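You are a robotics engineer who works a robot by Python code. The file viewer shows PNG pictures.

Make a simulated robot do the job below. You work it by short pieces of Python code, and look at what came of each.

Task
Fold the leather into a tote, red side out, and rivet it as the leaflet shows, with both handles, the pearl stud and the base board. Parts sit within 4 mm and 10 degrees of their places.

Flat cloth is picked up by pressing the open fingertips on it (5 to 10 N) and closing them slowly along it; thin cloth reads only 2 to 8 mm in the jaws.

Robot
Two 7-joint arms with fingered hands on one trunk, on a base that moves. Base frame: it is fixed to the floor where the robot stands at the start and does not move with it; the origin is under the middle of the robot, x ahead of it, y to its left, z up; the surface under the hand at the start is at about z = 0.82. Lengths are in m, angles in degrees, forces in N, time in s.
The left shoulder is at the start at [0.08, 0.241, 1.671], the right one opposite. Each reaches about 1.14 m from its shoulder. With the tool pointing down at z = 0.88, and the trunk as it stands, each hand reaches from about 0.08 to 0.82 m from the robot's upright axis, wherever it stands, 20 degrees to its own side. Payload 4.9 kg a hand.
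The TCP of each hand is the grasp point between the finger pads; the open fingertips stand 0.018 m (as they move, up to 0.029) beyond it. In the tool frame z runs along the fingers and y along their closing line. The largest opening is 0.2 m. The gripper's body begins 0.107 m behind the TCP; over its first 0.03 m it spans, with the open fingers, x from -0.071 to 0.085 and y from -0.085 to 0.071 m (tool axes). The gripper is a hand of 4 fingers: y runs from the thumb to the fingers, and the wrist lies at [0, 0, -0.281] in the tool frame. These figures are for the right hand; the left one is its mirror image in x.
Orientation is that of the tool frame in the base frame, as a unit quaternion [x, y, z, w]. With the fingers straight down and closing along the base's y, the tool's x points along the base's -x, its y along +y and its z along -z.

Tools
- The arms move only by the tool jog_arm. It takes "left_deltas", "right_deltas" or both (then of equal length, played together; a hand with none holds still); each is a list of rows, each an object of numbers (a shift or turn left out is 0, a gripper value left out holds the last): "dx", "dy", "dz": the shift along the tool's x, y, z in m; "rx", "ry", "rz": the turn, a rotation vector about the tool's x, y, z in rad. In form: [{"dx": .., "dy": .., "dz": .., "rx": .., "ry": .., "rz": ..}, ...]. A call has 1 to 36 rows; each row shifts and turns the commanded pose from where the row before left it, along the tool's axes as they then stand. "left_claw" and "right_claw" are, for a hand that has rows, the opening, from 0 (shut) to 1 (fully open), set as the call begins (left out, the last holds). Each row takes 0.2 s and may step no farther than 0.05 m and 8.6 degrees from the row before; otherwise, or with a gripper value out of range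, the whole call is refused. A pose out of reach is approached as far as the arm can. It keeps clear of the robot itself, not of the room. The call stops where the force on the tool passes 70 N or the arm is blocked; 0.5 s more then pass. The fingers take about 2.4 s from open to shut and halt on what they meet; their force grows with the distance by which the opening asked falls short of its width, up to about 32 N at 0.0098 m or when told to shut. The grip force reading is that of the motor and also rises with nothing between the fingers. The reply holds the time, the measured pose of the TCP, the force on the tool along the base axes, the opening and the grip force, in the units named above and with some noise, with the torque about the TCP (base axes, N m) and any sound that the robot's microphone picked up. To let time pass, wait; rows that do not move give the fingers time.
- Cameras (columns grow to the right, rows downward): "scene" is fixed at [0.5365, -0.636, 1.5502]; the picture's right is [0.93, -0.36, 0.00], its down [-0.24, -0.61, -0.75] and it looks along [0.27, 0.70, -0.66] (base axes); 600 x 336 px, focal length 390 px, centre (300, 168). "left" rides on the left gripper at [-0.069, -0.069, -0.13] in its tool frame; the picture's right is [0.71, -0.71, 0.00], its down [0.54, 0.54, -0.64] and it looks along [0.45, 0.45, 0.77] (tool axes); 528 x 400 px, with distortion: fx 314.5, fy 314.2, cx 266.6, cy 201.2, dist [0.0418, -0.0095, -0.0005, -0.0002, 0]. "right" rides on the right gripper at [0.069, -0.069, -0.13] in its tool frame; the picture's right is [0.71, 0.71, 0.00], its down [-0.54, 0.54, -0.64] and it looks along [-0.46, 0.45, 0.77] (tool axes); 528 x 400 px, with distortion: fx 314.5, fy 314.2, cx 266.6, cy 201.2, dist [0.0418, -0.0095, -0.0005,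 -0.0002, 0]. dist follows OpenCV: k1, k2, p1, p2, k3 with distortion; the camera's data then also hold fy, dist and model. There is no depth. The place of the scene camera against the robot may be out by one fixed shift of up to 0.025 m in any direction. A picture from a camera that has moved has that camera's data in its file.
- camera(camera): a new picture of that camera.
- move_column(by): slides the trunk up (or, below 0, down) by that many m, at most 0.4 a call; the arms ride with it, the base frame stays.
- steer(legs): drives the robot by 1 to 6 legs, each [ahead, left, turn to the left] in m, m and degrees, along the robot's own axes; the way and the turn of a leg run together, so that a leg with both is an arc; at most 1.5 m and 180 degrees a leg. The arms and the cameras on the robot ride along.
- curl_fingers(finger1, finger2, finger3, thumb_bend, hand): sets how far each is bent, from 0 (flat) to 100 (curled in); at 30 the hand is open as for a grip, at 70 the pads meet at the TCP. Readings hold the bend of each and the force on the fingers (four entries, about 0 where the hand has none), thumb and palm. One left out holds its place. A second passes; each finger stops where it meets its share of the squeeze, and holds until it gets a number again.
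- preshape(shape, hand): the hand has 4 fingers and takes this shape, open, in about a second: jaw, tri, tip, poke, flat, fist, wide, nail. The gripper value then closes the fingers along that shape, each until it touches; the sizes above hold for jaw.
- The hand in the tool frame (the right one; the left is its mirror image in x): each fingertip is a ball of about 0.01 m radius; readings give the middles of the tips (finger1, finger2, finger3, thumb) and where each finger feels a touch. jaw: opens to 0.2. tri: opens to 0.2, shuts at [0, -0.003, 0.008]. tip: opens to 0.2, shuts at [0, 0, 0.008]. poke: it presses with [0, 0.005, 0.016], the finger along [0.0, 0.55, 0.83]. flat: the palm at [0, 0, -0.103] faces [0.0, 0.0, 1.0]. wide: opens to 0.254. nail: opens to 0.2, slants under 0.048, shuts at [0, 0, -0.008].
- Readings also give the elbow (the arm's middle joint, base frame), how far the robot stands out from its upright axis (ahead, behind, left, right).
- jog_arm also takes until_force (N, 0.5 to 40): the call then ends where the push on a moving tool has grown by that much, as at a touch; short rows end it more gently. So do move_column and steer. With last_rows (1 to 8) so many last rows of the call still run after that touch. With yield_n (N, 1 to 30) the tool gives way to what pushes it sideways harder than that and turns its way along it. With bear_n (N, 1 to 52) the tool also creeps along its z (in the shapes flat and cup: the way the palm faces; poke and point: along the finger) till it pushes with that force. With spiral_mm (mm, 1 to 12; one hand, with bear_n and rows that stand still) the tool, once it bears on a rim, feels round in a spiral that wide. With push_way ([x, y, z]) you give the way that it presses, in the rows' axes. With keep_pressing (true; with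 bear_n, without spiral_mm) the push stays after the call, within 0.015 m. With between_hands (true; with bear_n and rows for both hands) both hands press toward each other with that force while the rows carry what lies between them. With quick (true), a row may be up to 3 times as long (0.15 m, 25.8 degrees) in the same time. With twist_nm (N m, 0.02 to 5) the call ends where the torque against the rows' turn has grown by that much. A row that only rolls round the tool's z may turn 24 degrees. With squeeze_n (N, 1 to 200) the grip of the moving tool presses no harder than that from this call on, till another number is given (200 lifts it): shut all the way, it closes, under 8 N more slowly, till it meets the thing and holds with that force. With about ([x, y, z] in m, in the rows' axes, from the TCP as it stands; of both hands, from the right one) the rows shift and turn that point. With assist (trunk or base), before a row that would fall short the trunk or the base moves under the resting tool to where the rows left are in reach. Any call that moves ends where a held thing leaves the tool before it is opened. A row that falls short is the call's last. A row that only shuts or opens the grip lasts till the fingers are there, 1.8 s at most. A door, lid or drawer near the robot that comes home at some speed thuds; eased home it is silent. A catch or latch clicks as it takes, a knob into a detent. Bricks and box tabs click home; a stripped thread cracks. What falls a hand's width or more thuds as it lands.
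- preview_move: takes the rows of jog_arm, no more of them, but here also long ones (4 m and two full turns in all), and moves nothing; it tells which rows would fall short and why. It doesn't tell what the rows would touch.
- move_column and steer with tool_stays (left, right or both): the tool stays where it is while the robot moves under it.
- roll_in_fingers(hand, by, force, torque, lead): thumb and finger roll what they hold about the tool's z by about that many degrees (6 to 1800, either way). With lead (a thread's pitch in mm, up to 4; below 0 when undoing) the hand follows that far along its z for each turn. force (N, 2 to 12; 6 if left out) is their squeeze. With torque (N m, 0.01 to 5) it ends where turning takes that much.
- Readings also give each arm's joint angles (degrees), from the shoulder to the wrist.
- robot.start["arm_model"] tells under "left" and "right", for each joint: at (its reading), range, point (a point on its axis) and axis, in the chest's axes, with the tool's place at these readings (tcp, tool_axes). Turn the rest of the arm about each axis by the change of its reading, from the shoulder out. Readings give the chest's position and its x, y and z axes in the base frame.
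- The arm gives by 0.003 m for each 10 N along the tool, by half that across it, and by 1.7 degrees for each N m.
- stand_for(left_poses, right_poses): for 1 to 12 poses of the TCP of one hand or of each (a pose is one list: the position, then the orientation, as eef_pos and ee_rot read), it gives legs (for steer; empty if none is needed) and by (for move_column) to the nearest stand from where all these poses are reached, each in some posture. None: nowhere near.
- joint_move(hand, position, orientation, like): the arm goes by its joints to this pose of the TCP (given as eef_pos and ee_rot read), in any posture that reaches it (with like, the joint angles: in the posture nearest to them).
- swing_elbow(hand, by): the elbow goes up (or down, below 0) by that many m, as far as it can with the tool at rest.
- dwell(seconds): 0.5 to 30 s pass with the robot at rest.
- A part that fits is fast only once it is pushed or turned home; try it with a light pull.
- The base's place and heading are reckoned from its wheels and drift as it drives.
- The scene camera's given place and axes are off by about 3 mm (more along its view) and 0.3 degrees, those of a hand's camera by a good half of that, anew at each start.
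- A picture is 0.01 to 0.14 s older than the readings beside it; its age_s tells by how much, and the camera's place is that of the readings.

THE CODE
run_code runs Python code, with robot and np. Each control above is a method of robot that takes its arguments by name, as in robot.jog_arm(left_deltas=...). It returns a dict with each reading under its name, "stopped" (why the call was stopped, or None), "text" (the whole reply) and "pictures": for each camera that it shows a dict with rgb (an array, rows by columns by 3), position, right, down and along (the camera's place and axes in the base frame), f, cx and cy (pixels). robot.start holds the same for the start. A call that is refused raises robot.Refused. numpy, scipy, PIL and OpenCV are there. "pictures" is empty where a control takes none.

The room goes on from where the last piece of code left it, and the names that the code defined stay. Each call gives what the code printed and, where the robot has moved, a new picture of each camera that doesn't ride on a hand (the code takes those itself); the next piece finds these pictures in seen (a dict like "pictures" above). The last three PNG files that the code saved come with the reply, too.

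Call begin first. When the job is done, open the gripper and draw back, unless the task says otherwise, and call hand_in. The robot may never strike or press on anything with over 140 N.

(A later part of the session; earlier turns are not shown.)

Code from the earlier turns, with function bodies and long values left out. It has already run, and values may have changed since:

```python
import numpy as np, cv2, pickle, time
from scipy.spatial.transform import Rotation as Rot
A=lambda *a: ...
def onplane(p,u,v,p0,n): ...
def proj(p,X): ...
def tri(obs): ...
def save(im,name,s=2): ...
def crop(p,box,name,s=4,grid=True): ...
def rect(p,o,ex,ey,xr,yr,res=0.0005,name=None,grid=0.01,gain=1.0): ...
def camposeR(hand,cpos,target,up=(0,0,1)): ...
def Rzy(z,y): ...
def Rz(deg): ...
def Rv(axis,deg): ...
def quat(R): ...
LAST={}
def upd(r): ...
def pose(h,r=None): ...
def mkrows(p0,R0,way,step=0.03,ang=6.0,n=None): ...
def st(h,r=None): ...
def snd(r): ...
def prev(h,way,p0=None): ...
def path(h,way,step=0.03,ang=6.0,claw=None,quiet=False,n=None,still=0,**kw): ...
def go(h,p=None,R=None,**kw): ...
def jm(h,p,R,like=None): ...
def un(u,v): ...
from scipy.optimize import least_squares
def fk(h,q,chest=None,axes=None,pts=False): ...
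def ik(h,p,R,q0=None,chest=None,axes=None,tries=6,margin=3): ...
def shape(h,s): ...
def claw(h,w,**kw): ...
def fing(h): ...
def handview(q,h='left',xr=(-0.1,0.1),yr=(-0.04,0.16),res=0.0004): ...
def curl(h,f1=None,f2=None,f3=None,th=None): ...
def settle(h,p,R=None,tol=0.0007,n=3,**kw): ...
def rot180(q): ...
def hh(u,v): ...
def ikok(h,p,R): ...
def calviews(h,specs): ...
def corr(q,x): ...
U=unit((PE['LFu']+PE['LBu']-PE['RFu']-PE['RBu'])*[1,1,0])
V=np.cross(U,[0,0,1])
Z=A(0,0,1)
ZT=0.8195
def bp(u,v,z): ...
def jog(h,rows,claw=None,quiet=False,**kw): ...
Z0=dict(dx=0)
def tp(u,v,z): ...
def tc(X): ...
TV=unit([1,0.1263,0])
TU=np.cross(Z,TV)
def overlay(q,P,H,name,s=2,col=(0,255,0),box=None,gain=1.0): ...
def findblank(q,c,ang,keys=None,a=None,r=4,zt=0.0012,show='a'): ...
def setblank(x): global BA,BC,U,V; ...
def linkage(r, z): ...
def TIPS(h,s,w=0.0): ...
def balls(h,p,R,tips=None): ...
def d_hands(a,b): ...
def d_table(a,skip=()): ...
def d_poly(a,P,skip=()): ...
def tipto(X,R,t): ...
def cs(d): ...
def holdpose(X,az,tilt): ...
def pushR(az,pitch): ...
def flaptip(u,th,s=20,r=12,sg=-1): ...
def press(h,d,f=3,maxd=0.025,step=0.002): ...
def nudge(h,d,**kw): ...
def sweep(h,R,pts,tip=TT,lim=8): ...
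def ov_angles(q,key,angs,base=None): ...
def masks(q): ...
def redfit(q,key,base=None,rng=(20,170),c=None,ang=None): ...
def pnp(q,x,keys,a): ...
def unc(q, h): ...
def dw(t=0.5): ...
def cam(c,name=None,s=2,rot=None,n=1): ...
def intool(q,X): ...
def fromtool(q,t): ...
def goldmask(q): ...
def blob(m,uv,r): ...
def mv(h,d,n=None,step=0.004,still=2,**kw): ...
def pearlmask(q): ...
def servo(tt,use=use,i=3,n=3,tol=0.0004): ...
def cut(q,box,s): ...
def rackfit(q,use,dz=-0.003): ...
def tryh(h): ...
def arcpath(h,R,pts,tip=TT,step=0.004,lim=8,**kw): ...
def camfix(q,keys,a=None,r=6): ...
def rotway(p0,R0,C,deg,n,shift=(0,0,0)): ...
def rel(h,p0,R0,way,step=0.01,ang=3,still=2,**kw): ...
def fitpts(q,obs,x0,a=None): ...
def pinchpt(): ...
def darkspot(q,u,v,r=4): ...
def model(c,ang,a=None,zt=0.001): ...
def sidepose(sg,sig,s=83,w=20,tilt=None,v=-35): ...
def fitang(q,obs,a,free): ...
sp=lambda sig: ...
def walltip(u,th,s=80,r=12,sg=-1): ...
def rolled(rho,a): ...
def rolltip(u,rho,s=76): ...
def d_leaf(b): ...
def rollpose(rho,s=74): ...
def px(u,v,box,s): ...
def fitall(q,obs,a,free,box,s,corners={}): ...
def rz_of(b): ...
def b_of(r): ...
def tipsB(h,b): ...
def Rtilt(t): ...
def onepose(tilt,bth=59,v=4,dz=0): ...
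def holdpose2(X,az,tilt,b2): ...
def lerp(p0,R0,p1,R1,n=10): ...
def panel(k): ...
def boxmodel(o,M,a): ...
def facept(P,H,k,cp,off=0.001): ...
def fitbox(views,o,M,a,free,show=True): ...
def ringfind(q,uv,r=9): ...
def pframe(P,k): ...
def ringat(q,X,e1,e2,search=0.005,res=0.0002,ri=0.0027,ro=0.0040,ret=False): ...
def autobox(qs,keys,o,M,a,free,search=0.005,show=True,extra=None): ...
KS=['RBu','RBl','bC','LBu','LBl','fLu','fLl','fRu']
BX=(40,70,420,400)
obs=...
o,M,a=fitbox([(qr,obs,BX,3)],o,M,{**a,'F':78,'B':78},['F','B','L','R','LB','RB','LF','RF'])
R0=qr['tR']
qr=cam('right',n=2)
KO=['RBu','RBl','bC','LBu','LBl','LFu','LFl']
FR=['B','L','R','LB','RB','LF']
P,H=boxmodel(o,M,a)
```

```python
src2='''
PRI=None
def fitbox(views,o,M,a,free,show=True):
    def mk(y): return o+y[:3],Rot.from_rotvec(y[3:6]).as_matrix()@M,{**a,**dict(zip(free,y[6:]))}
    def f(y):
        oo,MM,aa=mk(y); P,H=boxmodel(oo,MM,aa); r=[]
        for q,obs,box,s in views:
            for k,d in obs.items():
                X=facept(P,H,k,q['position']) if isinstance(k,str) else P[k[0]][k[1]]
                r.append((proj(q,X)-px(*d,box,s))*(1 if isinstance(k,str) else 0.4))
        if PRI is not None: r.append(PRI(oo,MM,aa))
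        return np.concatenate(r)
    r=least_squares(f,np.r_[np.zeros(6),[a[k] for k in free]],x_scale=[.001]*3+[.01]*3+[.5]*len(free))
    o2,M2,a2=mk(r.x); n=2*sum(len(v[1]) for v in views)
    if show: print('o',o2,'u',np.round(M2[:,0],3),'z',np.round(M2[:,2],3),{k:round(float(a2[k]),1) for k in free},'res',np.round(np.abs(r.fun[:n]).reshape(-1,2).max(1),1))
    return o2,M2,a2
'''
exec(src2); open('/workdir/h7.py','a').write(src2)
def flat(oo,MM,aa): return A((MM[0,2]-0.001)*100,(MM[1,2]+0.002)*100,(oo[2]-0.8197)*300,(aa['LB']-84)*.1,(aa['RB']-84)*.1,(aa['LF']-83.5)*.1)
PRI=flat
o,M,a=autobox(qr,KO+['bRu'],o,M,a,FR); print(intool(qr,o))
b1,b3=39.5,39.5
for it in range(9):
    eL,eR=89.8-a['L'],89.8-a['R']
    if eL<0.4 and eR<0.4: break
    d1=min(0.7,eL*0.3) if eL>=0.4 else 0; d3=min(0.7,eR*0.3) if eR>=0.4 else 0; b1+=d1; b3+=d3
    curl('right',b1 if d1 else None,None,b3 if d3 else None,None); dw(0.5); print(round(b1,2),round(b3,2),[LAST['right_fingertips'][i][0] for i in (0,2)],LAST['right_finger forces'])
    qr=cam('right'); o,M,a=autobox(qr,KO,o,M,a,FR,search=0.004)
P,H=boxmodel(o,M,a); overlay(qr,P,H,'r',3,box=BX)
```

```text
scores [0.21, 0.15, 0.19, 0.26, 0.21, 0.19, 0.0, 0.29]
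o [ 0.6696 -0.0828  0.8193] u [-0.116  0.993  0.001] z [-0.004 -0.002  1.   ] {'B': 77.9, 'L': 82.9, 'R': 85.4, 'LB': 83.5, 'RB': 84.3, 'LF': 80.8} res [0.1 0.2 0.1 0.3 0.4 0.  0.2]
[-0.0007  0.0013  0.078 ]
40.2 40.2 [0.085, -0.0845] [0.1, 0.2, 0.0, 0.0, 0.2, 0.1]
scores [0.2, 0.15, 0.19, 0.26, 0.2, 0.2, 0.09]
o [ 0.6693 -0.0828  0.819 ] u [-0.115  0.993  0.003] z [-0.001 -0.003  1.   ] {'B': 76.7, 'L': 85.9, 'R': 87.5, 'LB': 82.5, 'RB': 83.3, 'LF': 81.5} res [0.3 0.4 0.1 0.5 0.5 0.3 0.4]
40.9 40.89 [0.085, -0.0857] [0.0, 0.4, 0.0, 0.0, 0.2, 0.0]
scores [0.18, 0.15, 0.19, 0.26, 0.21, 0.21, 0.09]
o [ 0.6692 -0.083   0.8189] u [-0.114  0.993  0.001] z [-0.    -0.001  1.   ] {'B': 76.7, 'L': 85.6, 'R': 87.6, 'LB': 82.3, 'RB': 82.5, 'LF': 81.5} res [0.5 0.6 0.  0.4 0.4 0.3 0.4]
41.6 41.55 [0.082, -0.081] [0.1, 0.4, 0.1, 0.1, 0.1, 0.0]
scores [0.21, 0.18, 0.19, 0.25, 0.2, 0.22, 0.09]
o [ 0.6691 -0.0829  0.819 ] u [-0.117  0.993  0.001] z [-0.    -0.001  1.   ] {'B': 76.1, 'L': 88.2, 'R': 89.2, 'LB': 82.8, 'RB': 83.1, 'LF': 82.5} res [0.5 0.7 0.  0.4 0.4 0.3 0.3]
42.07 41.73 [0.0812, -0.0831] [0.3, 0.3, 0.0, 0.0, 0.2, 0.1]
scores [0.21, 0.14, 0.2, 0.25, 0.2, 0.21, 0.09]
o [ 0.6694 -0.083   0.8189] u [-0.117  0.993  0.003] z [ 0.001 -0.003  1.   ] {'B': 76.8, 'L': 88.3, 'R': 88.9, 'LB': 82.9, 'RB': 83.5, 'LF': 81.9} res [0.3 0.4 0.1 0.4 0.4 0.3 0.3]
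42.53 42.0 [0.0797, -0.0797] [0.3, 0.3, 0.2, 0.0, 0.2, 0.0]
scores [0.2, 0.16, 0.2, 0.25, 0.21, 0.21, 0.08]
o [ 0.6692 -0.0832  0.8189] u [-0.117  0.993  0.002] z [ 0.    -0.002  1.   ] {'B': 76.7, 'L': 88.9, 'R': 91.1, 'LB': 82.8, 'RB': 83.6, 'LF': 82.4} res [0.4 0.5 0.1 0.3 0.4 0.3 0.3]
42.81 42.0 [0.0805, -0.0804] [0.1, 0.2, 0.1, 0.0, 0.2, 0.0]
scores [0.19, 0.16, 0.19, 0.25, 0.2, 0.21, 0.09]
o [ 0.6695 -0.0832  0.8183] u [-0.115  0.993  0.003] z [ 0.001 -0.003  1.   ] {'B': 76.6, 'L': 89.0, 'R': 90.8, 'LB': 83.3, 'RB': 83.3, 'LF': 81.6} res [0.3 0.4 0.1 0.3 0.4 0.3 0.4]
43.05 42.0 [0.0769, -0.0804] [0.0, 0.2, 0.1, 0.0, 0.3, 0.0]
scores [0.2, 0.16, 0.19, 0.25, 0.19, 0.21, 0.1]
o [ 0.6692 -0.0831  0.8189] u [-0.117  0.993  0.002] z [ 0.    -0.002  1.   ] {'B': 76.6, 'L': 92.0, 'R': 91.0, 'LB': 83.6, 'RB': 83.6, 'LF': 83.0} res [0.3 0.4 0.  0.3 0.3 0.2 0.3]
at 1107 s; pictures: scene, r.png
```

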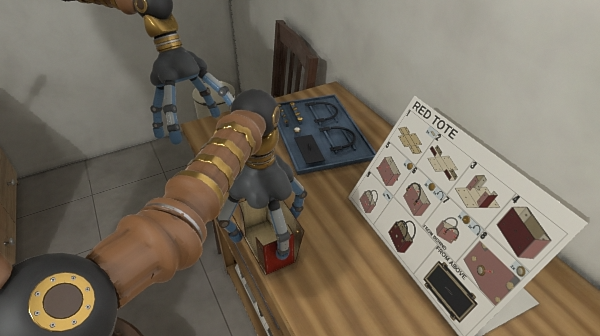

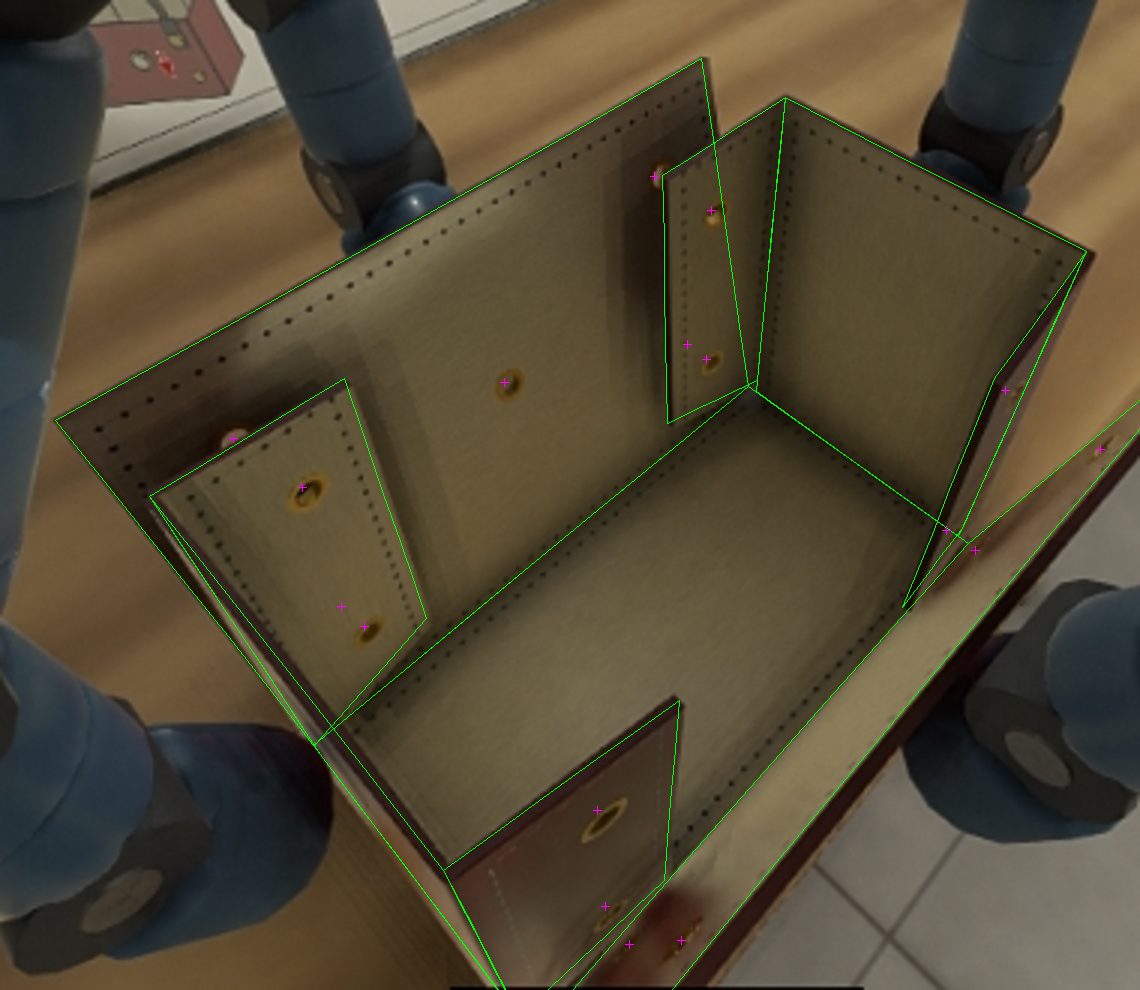

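```python
def meas(sr=0.005,show=True):
    global qr,o,M,a
    qr=cam('right',n=2); o,M,a=autobox(qr,KO,o,M,a,FR,search=sr,show=show)
def reset():
    curl('right',39.5,42,39.5,44.5); dw(0.6); curl('right',None,45.5,None,46.5); curl('right',None,49,None,49); dw(0.4)
    a.update(L=83.5,R=85.4); meas()
reset()
b1,b3=41.9,41.4
for it in range(6):
    doL,doR=a['L']<89.6,a['R']<89.6
    if not(doL or doR): break
    curl('right',b1 if doL else None,None,b3 if doR else None,None); dw(0.4); print(b1,b3,[LAST['right_fingertips'][i][0] for i in (0,2)])
    a['L']=max(a['L'],89.3); a['R']=max(a['R'],89.3); meas(0.004)
    if a['L']<89.6: b1+=(89.9-a['L'])/2.2*0.8
    if a['R']<89.6: b3+=(89.9-a['R'])/2.2*0.8
    if a['L']<89.6 or a['R']<89.6: curl('right',39.5 if a['L']<89.6 else None,None,39.5 if a['R']<89.6 else None,None); dw(0.3)
P,H=boxmodel(o,M,a); overlay(qr,P,H,'r',3,box=BX); fing('right')
```

```text
Traceback (most recent call last):
  File "code137", line 8, in <module>
    reset()
    ~~~~~^^
  File "code137", line 6, in reset
    curl('right',39.5,42,39.5,44.5); dw(0.6); curl('right',None,45.5,None,46.5); curl('right',None,49,None,49); dw(0.4)
                                                                                                                ~~^^^^^
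  File "code47", line 4, in dw
    def dw(t=0.5): return upd(robot.dwell(seconds=t))
                              ~~~~~~~~~~~^^^^^^^^^^^
Refused: 0.4 is not a number from 0.5 to 30
at 1111 s; pictures: scene
```

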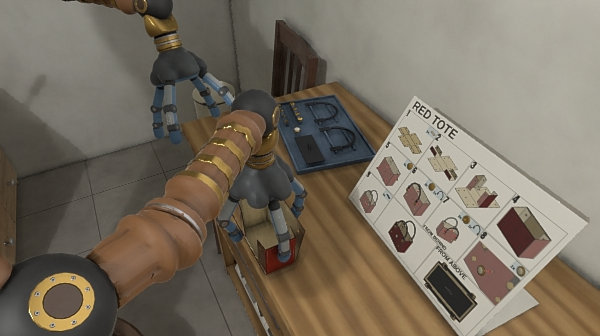

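```python
def dw(t=0.5): return upd(robot.dwell(seconds=max(0.5,t)))
dw(); a.update(L=83.5,R=85.4); meas()
b1,b3=41.9,41.4
for it in range(6):
    doL,doR=a['L']<89.6,a['R']<89.6
    if not(doL or doR): break
    curl('right',b1 if doL else None,None,b3 if doR else None,None); dw(0.4); print(b1,b3,[LAST['right_fingertips'][i][0] for i in (0,2)])
    a['L']=max(a['L'],89.3); a['R']=max(a['R'],89.3); meas(0.004)
    if a['L']<89.6: b1+=(89.9-a['L'])/2.2*0.8
    if a['R']<89.6: b3+=(89.9-a['R'])/2.2*0.8
    if a['L']<89.6 or a['R']<89.6: curl('right',39.5 if a['L']<89.6 else None,None,39.5 if a['R']<89.6 else None,None); dw(0.3)
P,H=boxmodel(o,M,a); overlay(qr,P,H,'r',3,box=BX); fing('right')
```

```text
scores [0.21, 0.17, 0.19, 0.27, 0.2, 0.2, 0.08]
o [ 0.6694 -0.0831  0.8187] u [-0.115  0.993  0.003] z [ 0.    -0.003  1.   ] {'B': 76.9, 'L': 88.2, 'R': 84.4, 'LB': 83.8, 'RB': 82.4, 'LF': 81.5} res [0.4 0.4 0.1 0.4 0.4 0.3 0.4]
41.9 41.4 [0.0833, -0.0836]
scores [0.19, 0.16, 0.19, 0.26, 0.19, 0.19, 0.09]
o [ 0.6695 -0.0832  0.8187] u [-0.119  0.993  0.002] z [ 0.    -0.002  1.   ] {'B': 75.8, 'L': 87.9, 'R': 90.1, 'LB': 83.0, 'RB': 83.3, 'LF': 81.8} res [0.3 0.3 0.1 0.3 0.5 0.3 0.4]
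42.61493949552286 41.4 [0.0814, -0.0836]
scores [0.19, 0.17, 0.19, 0.26, 0.2, 0.2, 0.08]
o [ 0.6693 -0.083   0.8189] u [-0.12   0.993  0.002] z [ 0.    -0.002  1.   ] {'B': 75.9, 'L': 88.1, 'R': 90.1, 'LB': 82.9, 'RB': 83.5, 'LF': 82.2} res [0.4 0.4 0.1 0.3 0.5 0.3 0.4]
43.25308378873554 41.4 [0.0789, -0.0836]
scores [0.19, 0.15, 0.19, 0.24, 0.19, 0.21, 0.09]
o [ 0.669  -0.083   0.8192] u [-0.116  0.993  0.   ] z [ 0. -0.  1.] {'B': 75.7, 'L': 92.3, 'R': 90.4, 'LB': 83.5, 'RB': 83.7, 'LF': 83.5} res [0.1 0.3 0.  0.5 0.5 0.2 0.2]
right fingers w 0.0847 gf 0.7 bend [43.0, 49.0, 41.0, 49.0] tips [[0.0789, -0.0004, 0.008], [0.0004, 0.0626, 0.0084], [-0.0836, -0.0004, 0.0084], [-0.0002, -0.0634, 0.0081]] ff [0.0, 0.2, 0.1, 0.0, 0.2, 0.1]
at 1119 s; pictures: scene, r.png
```

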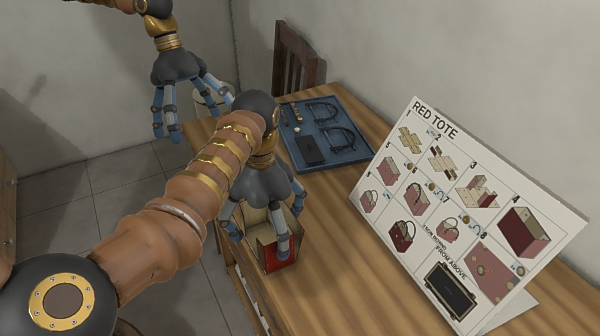

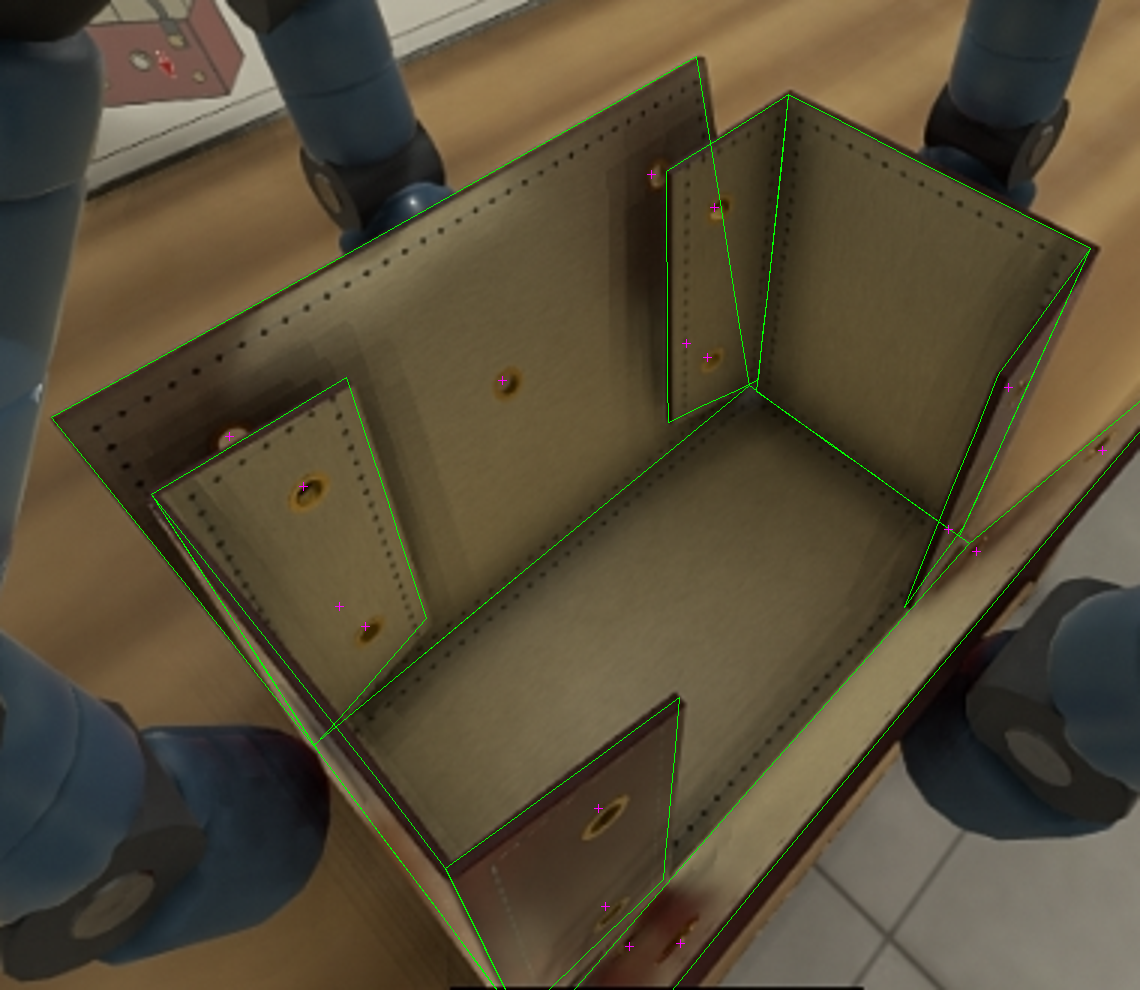

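```python
curl('right',39.5,37,39.5,40); dw(0.8)
curl('right',42.3,None,41.6,None); dw(0.8); fing('right')
a.update(L=89.5,R=89.5,B=62,LB=77,RB=77,LF=80)
qr=cam('right',n=2); P,H=boxmodel(o,M,a); overlay(qr,P,H,'r',3,box=BX)
```

```text
right fingers w 0.1012 gf 0.4 bend [42.0, 37.0, 41.0, 40.0] tips [[0.0793, -0.0001, 0.0083], [0.0009, 0.092, 0.0084], [-0.0828, -0.0006, 0.0084], [0.0001, -0.0843, 0.0076]] ff [0.0, 0.1, 0.1, 0.0, 0.2, 0.1]
at 1123 s; pictures: scene, r.png
```

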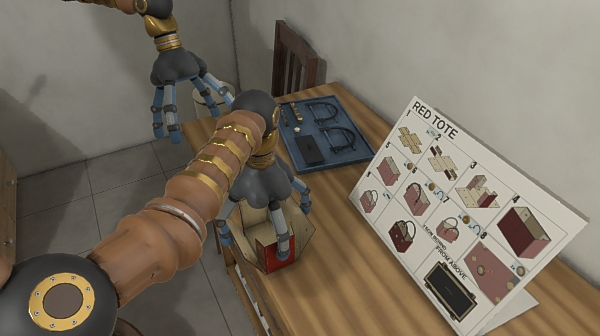

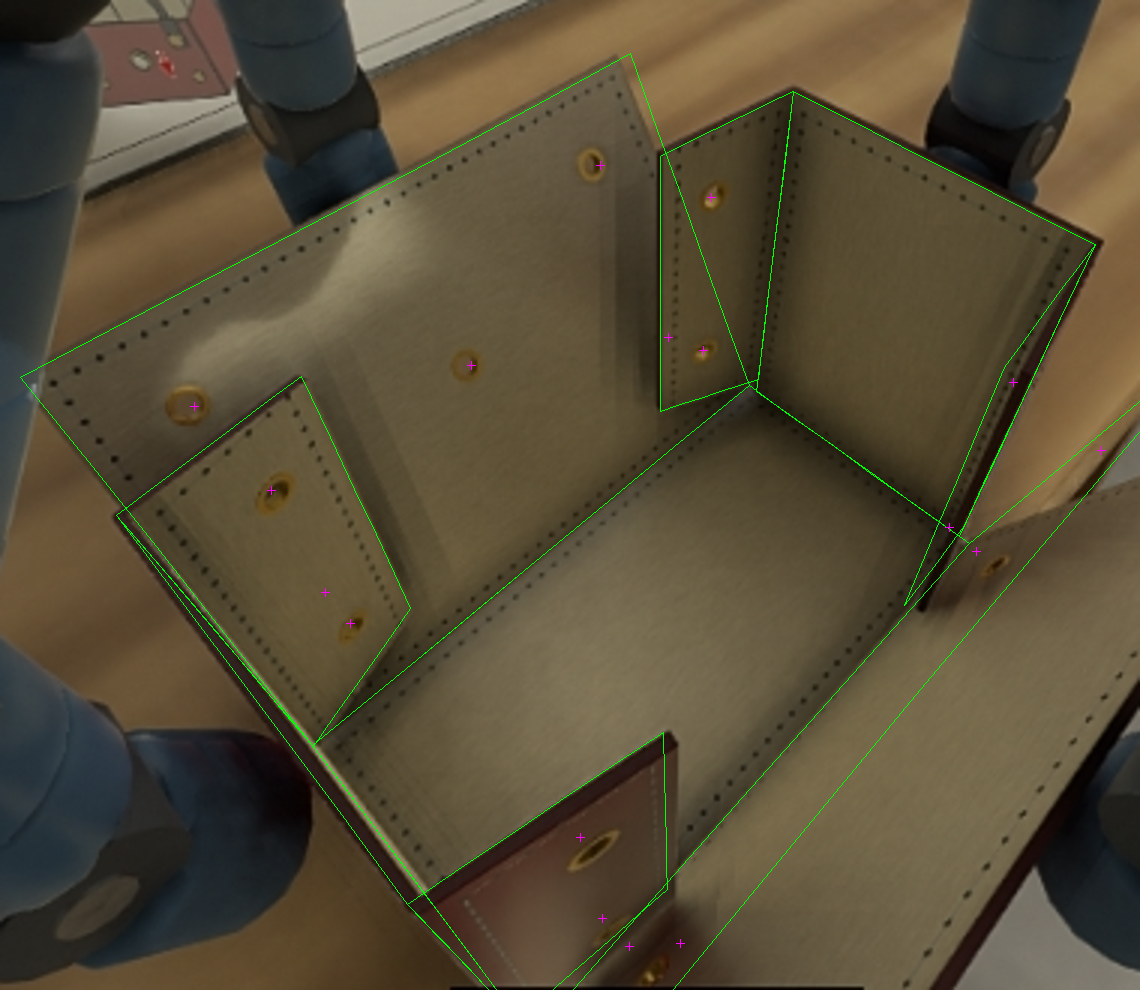

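```python
def flat(oo,MM,aa): return A((MM[0,2]-0.001)*100,(MM[1,2]+0.002)*100,(oo[2]-0.819)*300)
PRI=flat
KO2=['RBu','RBl','bC','LBu','LBl','LFu','bLu','bRu']
a.update(B=60)
for i in range(2):
    qr=cam('right',n=3); o,M,a=autobox(qr,KO2,o,M,a,FR,search=0.003)
obs={('R',2):(794,90),('R',3):(1101,241),('L',2):(116,517),('L',3):(411,910)}
_=autobox(qr,KO2,o,M,a,FR,search=0.002,extra=[(qr,obs,BX,3)])
```

```text
scores [0.22, 0.19, 0.17, 0.22, 0.16, 0.2, 0.24, 0.22]
o [ 0.6682 -0.0828  0.8199] u [-0.123  0.992  0.002] z [ 0.001 -0.002  1.   ] {'B': 58.7, 'L': 89.8, 'R': 89.2, 'LB': 74.6, 'RB': 75.7, 'LF': 80.4} res [0.3 0.3 0.1 0.2 0.4 0.  0.1 0.1]
scores [0.23, 0.18, 0.18, 0.23, 0.16, 0.2, 0.24, 0.22]
o [ 0.6682 -0.0828  0.8199] u [-0.122  0.992  0.001] z [ 0.001 -0.001  1.   ] {'B': 58.7, 'L': 89.8, 'R': 89.2, 'LB': 74.6, 'RB': 75.7, 'LF': 80.2} res [0.3 0.3 0.1 0.2 0.4 0.  0.1 0.1]
scores [0.23, 0.18, 0.18, 0.23, 0.16, 0.2, 0.24, 0.22]
o [ 0.668  -0.0828  0.8201] u [-0.122  0.993  0.002] z [ 0.002 -0.002  1.   ] {'B': 58.5, 'L': 89.7, 'R': 89.4, 'LB': 74.7, 'RB': 75.2, 'LF': 80.6} res [0.3 0.3 0.1 0.4 0.4 0.3 0.1 0.1 0.2 0.2 0.1 0.6]
at 1123 s; pictures: none, as the robot has not moved
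```

```python
curl('right',None,42,None,43.5); curl('right',None,46,None,46.5); curl('right',None,49,None,49); fing('right')
curl('right',None,60,None,60); fing('right')
for i in range(3): dw(0.7); fing('right')
a.update(F=90,B=90,LB=90,RB=90,LF=90,RF=90); PRI=None
qr=cam('right',n=3); o,M,a=autobox(qr,KS,o,M,a,['L','R'],search=0.005); print(intool(qr,o))
P,H=boxmodel(o,M,a); overlay(qr,P,H,'r',3,box=BX)
```

```text
right fingers w 0.087 gf 0.3 bend [42.0, 49.0, 41.0, 49.0] tips [[0.08, -0.0002, 0.0083], [0.0004, 0.0627, 0.0077], [-0.0826, 0.0005, 0.0078], [-0.0009, -0.0622, 0.0077]] ff [0.0, 0.1, 0.4, 0.1, 0.1, 0.1]
right fingers w 0.0803 gf 0.9 bend [42.0, 50.0, 41.0, 55.0] tips [[0.08, -0.0002, 0.0083], [0.0004, 0.0588, 0.0109], [-0.0826, 0.0005, 0.0078], [-0.0002, -0.0509, 0.0108]] ff [0.1, 0.3, 0.4, 0.0, 0.5, 0.0]
right fingers w 0.0743 gf 0.7 bend [42.0, 53.0, 41.0, 59.0] tips [[0.08, -0.0002, 0.0083], [-0.0007, 0.0517, 0.0099], [-0.0826, 0.0005, 0.0078], [0.0008, -0.0394, 0.0097]] ff [0.0, 0.9, 0.4, 0.0, 1.6, 0.2]
right fingers w 0.0732 gf 2.8 bend [42.0, 52.0, 41.0, 60.0] tips [[0.08, -0.0002, 0.0083], [-0.0011, 0.0526, 0.0115], [-0.0826, 0.0005, 0.0078], [0.0001, -0.0361, 0.0089]] ff [0.0, 2.1, 0.2, 0.0, 3.8, 0.0]
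right fingers w 0.0732 gf 3.0 bend [42.0, 52.0, 41.0, 60.0] tips [[0.08, -0.0002, 0.0083], [-0.0011, 0.0526, 0.0115], [-0.083, -0.0015, 0.0084], [0.0001, -0.0361, 0.0089]] ff [0.0, 2.1, 0.2, 0.1, 3.9, 0.1]
Traceback (most recent call last):
  File "code141", line 6, in <module>
    qr=cam('right',n=3); o,M,a=autobox(qr,KS,o,M,a,['L','R'],search=0.005); print(intool(qr,o))
                               ~~~~~~~^^^^^^^^^^^^^^^^^^^^^^^^^^^^^^^^^^^^
ValueError: need at least one array to concatenate
at 1131 s; pictures: scene
```

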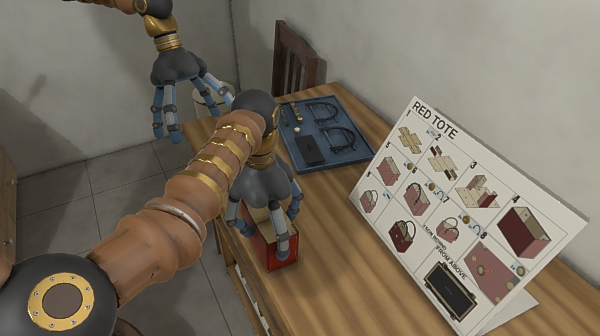

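```python
crop(qr,BX,'r',3,grid=False); ql=cam('left'); crop(ql,(200,120,340,270),'l',6)
o2=o+V*0.005; M2=Rv(U,4)@M
P,H=boxmodel(o2,M2,a); print(M2[:,2])
try:
    o,M,a=autobox(qr,KS,o2,M2,a,['L','R'],search=0.005); print(intool(qr,o))
except Exception as e: print(e)
```

```text
[0.0702 0.0075 0.9975]
scores [0.19, 0.17, 0.17, 0.29, 0.2, 0.25, 0.18, 0.13]
o [ 0.674  -0.0829  0.8194] u [-0.112  0.994 -0.001] z [0.047 0.006 0.999] {'L': 89.6, 'R': 88.7} res [0.2 0.3 0.5 0.3 0.5 0.3 0.2 0.2]
[-0.0005  0.0066  0.0767]
at 1131 s; pictures: r.png, l.png
```

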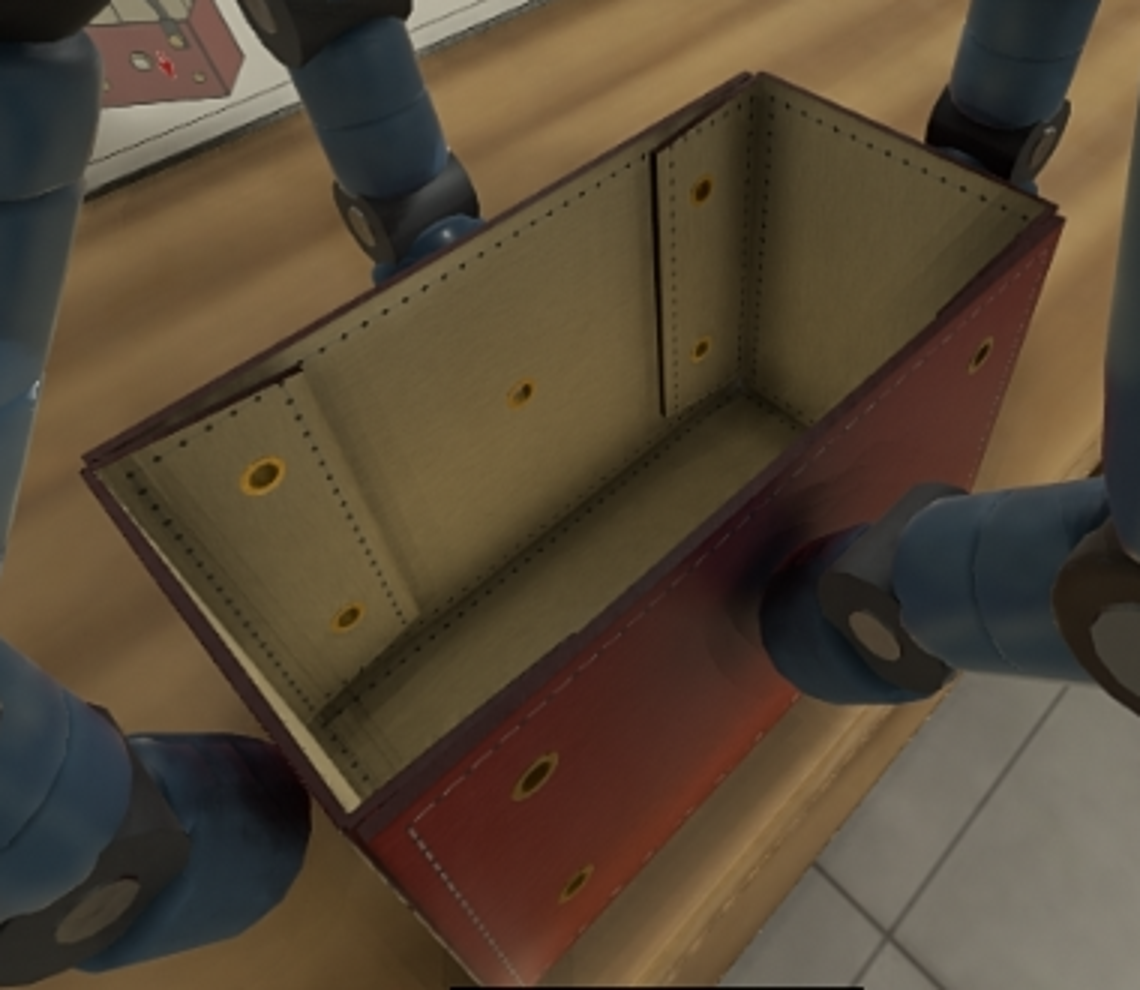

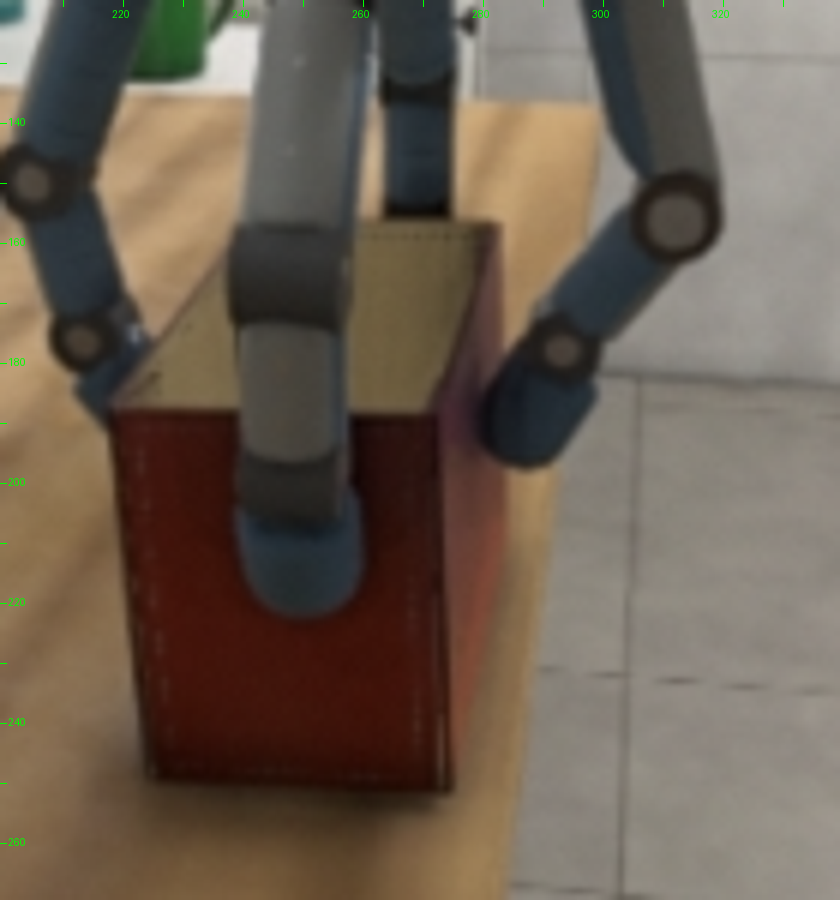

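```python
jog('right',[Z0]*3,squeeze_n=10,quiet=True); dw(1); fing('right')
def tobox(q): return intool(q,o),q['tR'].T@M
def frombox(q,T): return fromtool(q,T[0]),q['tR']@T[1]
TB=tobox(qr)
mv('right',Z*0.04,step=0.005); fing('right')
qr=cam('right',n=2); o,M=frombox(qr,TB); o,M,a=autobox(qr,KS,o,M,a,['L','R'],search=0.006); TB=tobox(qr); print(TB)
P,H=boxmodel(o,M,a); overlay(qr,P,H,'r',3,box=BX)
```

```text
right fingers w 0.0725 gf 5.1 bend [42.0, 51.0, 41.0, 60.0] tips [[0.08, -0.0002, 0.0083], [-0.0007, 0.0553, 0.0112], [-0.083, -0.0015, 0.0084], [0.0005, -0.0344, 0.0085]] ff [0.0, 3.7, 0.2, 0.0, 6.0, 0.1]
right t 1134.7 p [ 0.6652 -0.0846  0.9378] z [ 0.001  0.004 -1.   ] y [0.993 0.119 0.002] F [0.5, 0.2, -0.3] w 0.0721 gf 3.9 stop: None
right fingers w 0.0721 gf 3.9 bend [42.0, 51.0, 41.0, 60.0] tips [[0.08, -0.0002, 0.0083], [-0.0013, 0.0563, 0.0117], [-0.083, -0.0015, 0.0084], [0.0004, -0.0329, 0.0066]] ff [0.0, 4.1, 0.3, 0.0, 4.1, 0.0]
scores [0.2, 0.18, 0.18, 0.25, 0.22, 0.0, 0.15, 0.0]
o [ 0.6734 -0.0832  0.8615] u [-0.117  0.993  0.002] z [0.062 0.005 0.998] {'L': 89.6, 'R': 89.1} res [0.2 0.2 0.8 0.1 0.5 0.2]
(array([-0.0005,  0.0071,  0.0756]), array([[ 1.    , -0.0001, -0.0002],
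       [ 0.0001,  0.998 ,  0.0636],
       [-0.0002,  0.0636, -0.998 ]]))
at 1135 s; pictures: scene, r.png
```

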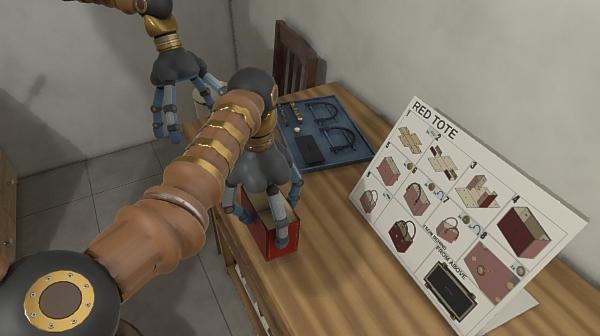

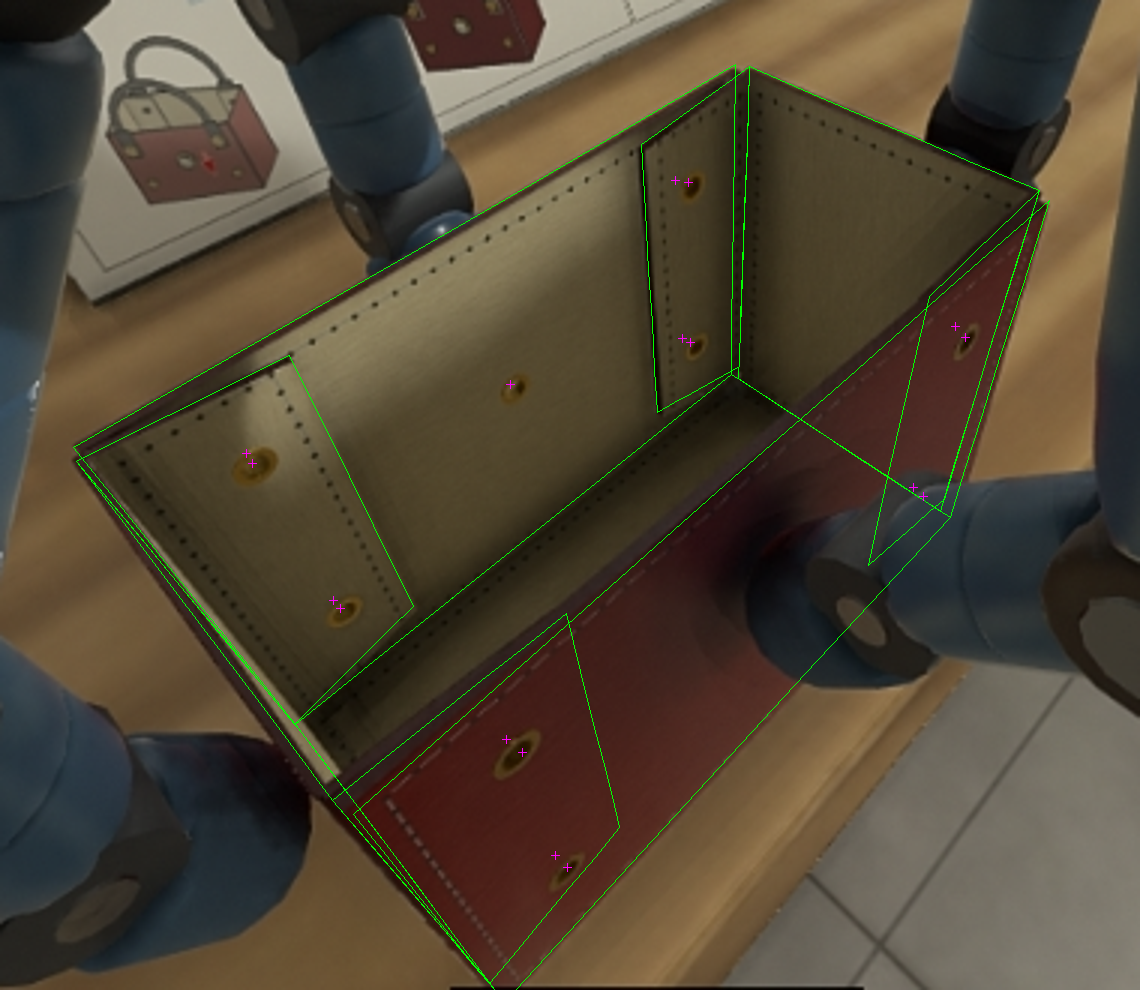

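```python
def toolfor(o_,M_,T=None):
    T=T or TB; R=M_@T[1].T; return o_-R@T[0],R
ML=np.stack([TU,Z,-TV],1); oL=tp(-40,48,37.5)
pf,Rf=toolfor(oL,ML); print(tc(pf),Rf[:,2])
p0,R0=pose('right'); Rmid=lerp(p0,R0,pf,Rf,2)[1][1]
way=[(tp(-70,20,150),Rmid),(pf+Z*0.07-TV*0.005,Rf),(pf+Z*0.02,Rf)]
print(prev('right',way))
bl=balls('left',*pose('left')); pp,RR=p0,R0
for w in way+[(pf,Rf)]:
    for p,R in lerp(pp,RR,*w,3)[1:]:
        b=balls('right',p,R); P,H=boxmodel(p+R@TB[0],R@TB[1],a); print(tc(p),d_table(b),d_hands(b,bl)[0],'box low',round(min(x[2] for v in P.values() for x in v)-ZT,3))
    pp,RR=w
```

```text
[-39.5 -27.   25.6] [0.9901 0.1248 0.0636]
every row is in reach
right fingertips at the last pose, as now bent (base frame): [[0.588, 0.039, 0.864], [0.597, -0.041, 0.92], [0.608, -0.123, 0.863], [0.599, -0.04, 0.831]]
[-83.9  36.  128.9] (102, 'th.tip') 102 box low 0.05
[-76.9  28.  139.4] (105, 'th.tip') 97 box low 0.062
[-70.  20. 150.] (108, 'th.1') 92 box low 0.079
[-59.8   2.7 131.9] (82, 'th.1') 84 box low 0.072
[-49.6 -14.7 113.7] (61, 'th.1') 91 box low 0.07
[-39.5 -32.   95.6] (45, 'th.1') 108 box low 0.072
[-39.5 -30.3  78.9] (33, 'th.1') 123 box low 0.055
[-39.5 -28.7  62.2] (22, 'th.2') 138 box low 0.038
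[-39.5 -27.   45.6] (11, 'th.tip') 153 box low 0.021
[-39.5 -27.   38.9] (8, 'th.tip') 159 box low 0.015
[-39.5 -27.   32.2] (7, 'th.tip') 163 box low 0.008
[-39.5 -27.   25.6] (7, 'th.tip') 166 box low 0.001
at 1135 s; pictures: scene
```

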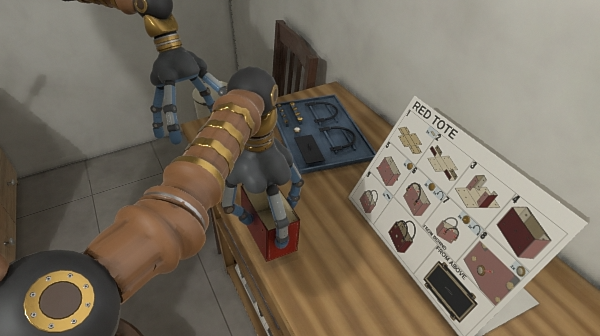

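```python
path('right',way[:2],step=0.012,ang=3,still=2); fing('right'); print(LAST['right_joint angles'],LAST['right_elbow'],LAST['chest position'])
qr=cam('right',n=2); o,M=frombox(qr,TB)
P,H=boxmodel(o,M,a); overlay(qr,P,H,'r',2); ql=cam('left','l')
```

```text
right t 1141.6 p [ 0.5848 -0.0411  0.9137] z [0.99  0.129 0.061] y [-0.061 -0.003  0.998] F [0.1, -0.8, -1.1] w 0.0721 gf 3.8 stop: None
right fingers w 0.0721 gf 3.8 bend [42.0, 51.0, 41.0, 60.0] tips [[0.08, -0.0002, 0.0083], [-0.0013, 0.0563, 0.0117], [-0.083, -0.0015, 0.0084], [0.0004, -0.0329, 0.0066]] ff [0.0, 3.9, 0.3, 0.1, 4.7, 0.1]
[64.2, 32.0, -143.1, 89.9, -83.2, -70.8, 118.0] [0.1938, -0.418, 1.1091] [0.0038, 0.001, 1.5044]
at 1142 s; pictures: scene, r.png, l.png
```

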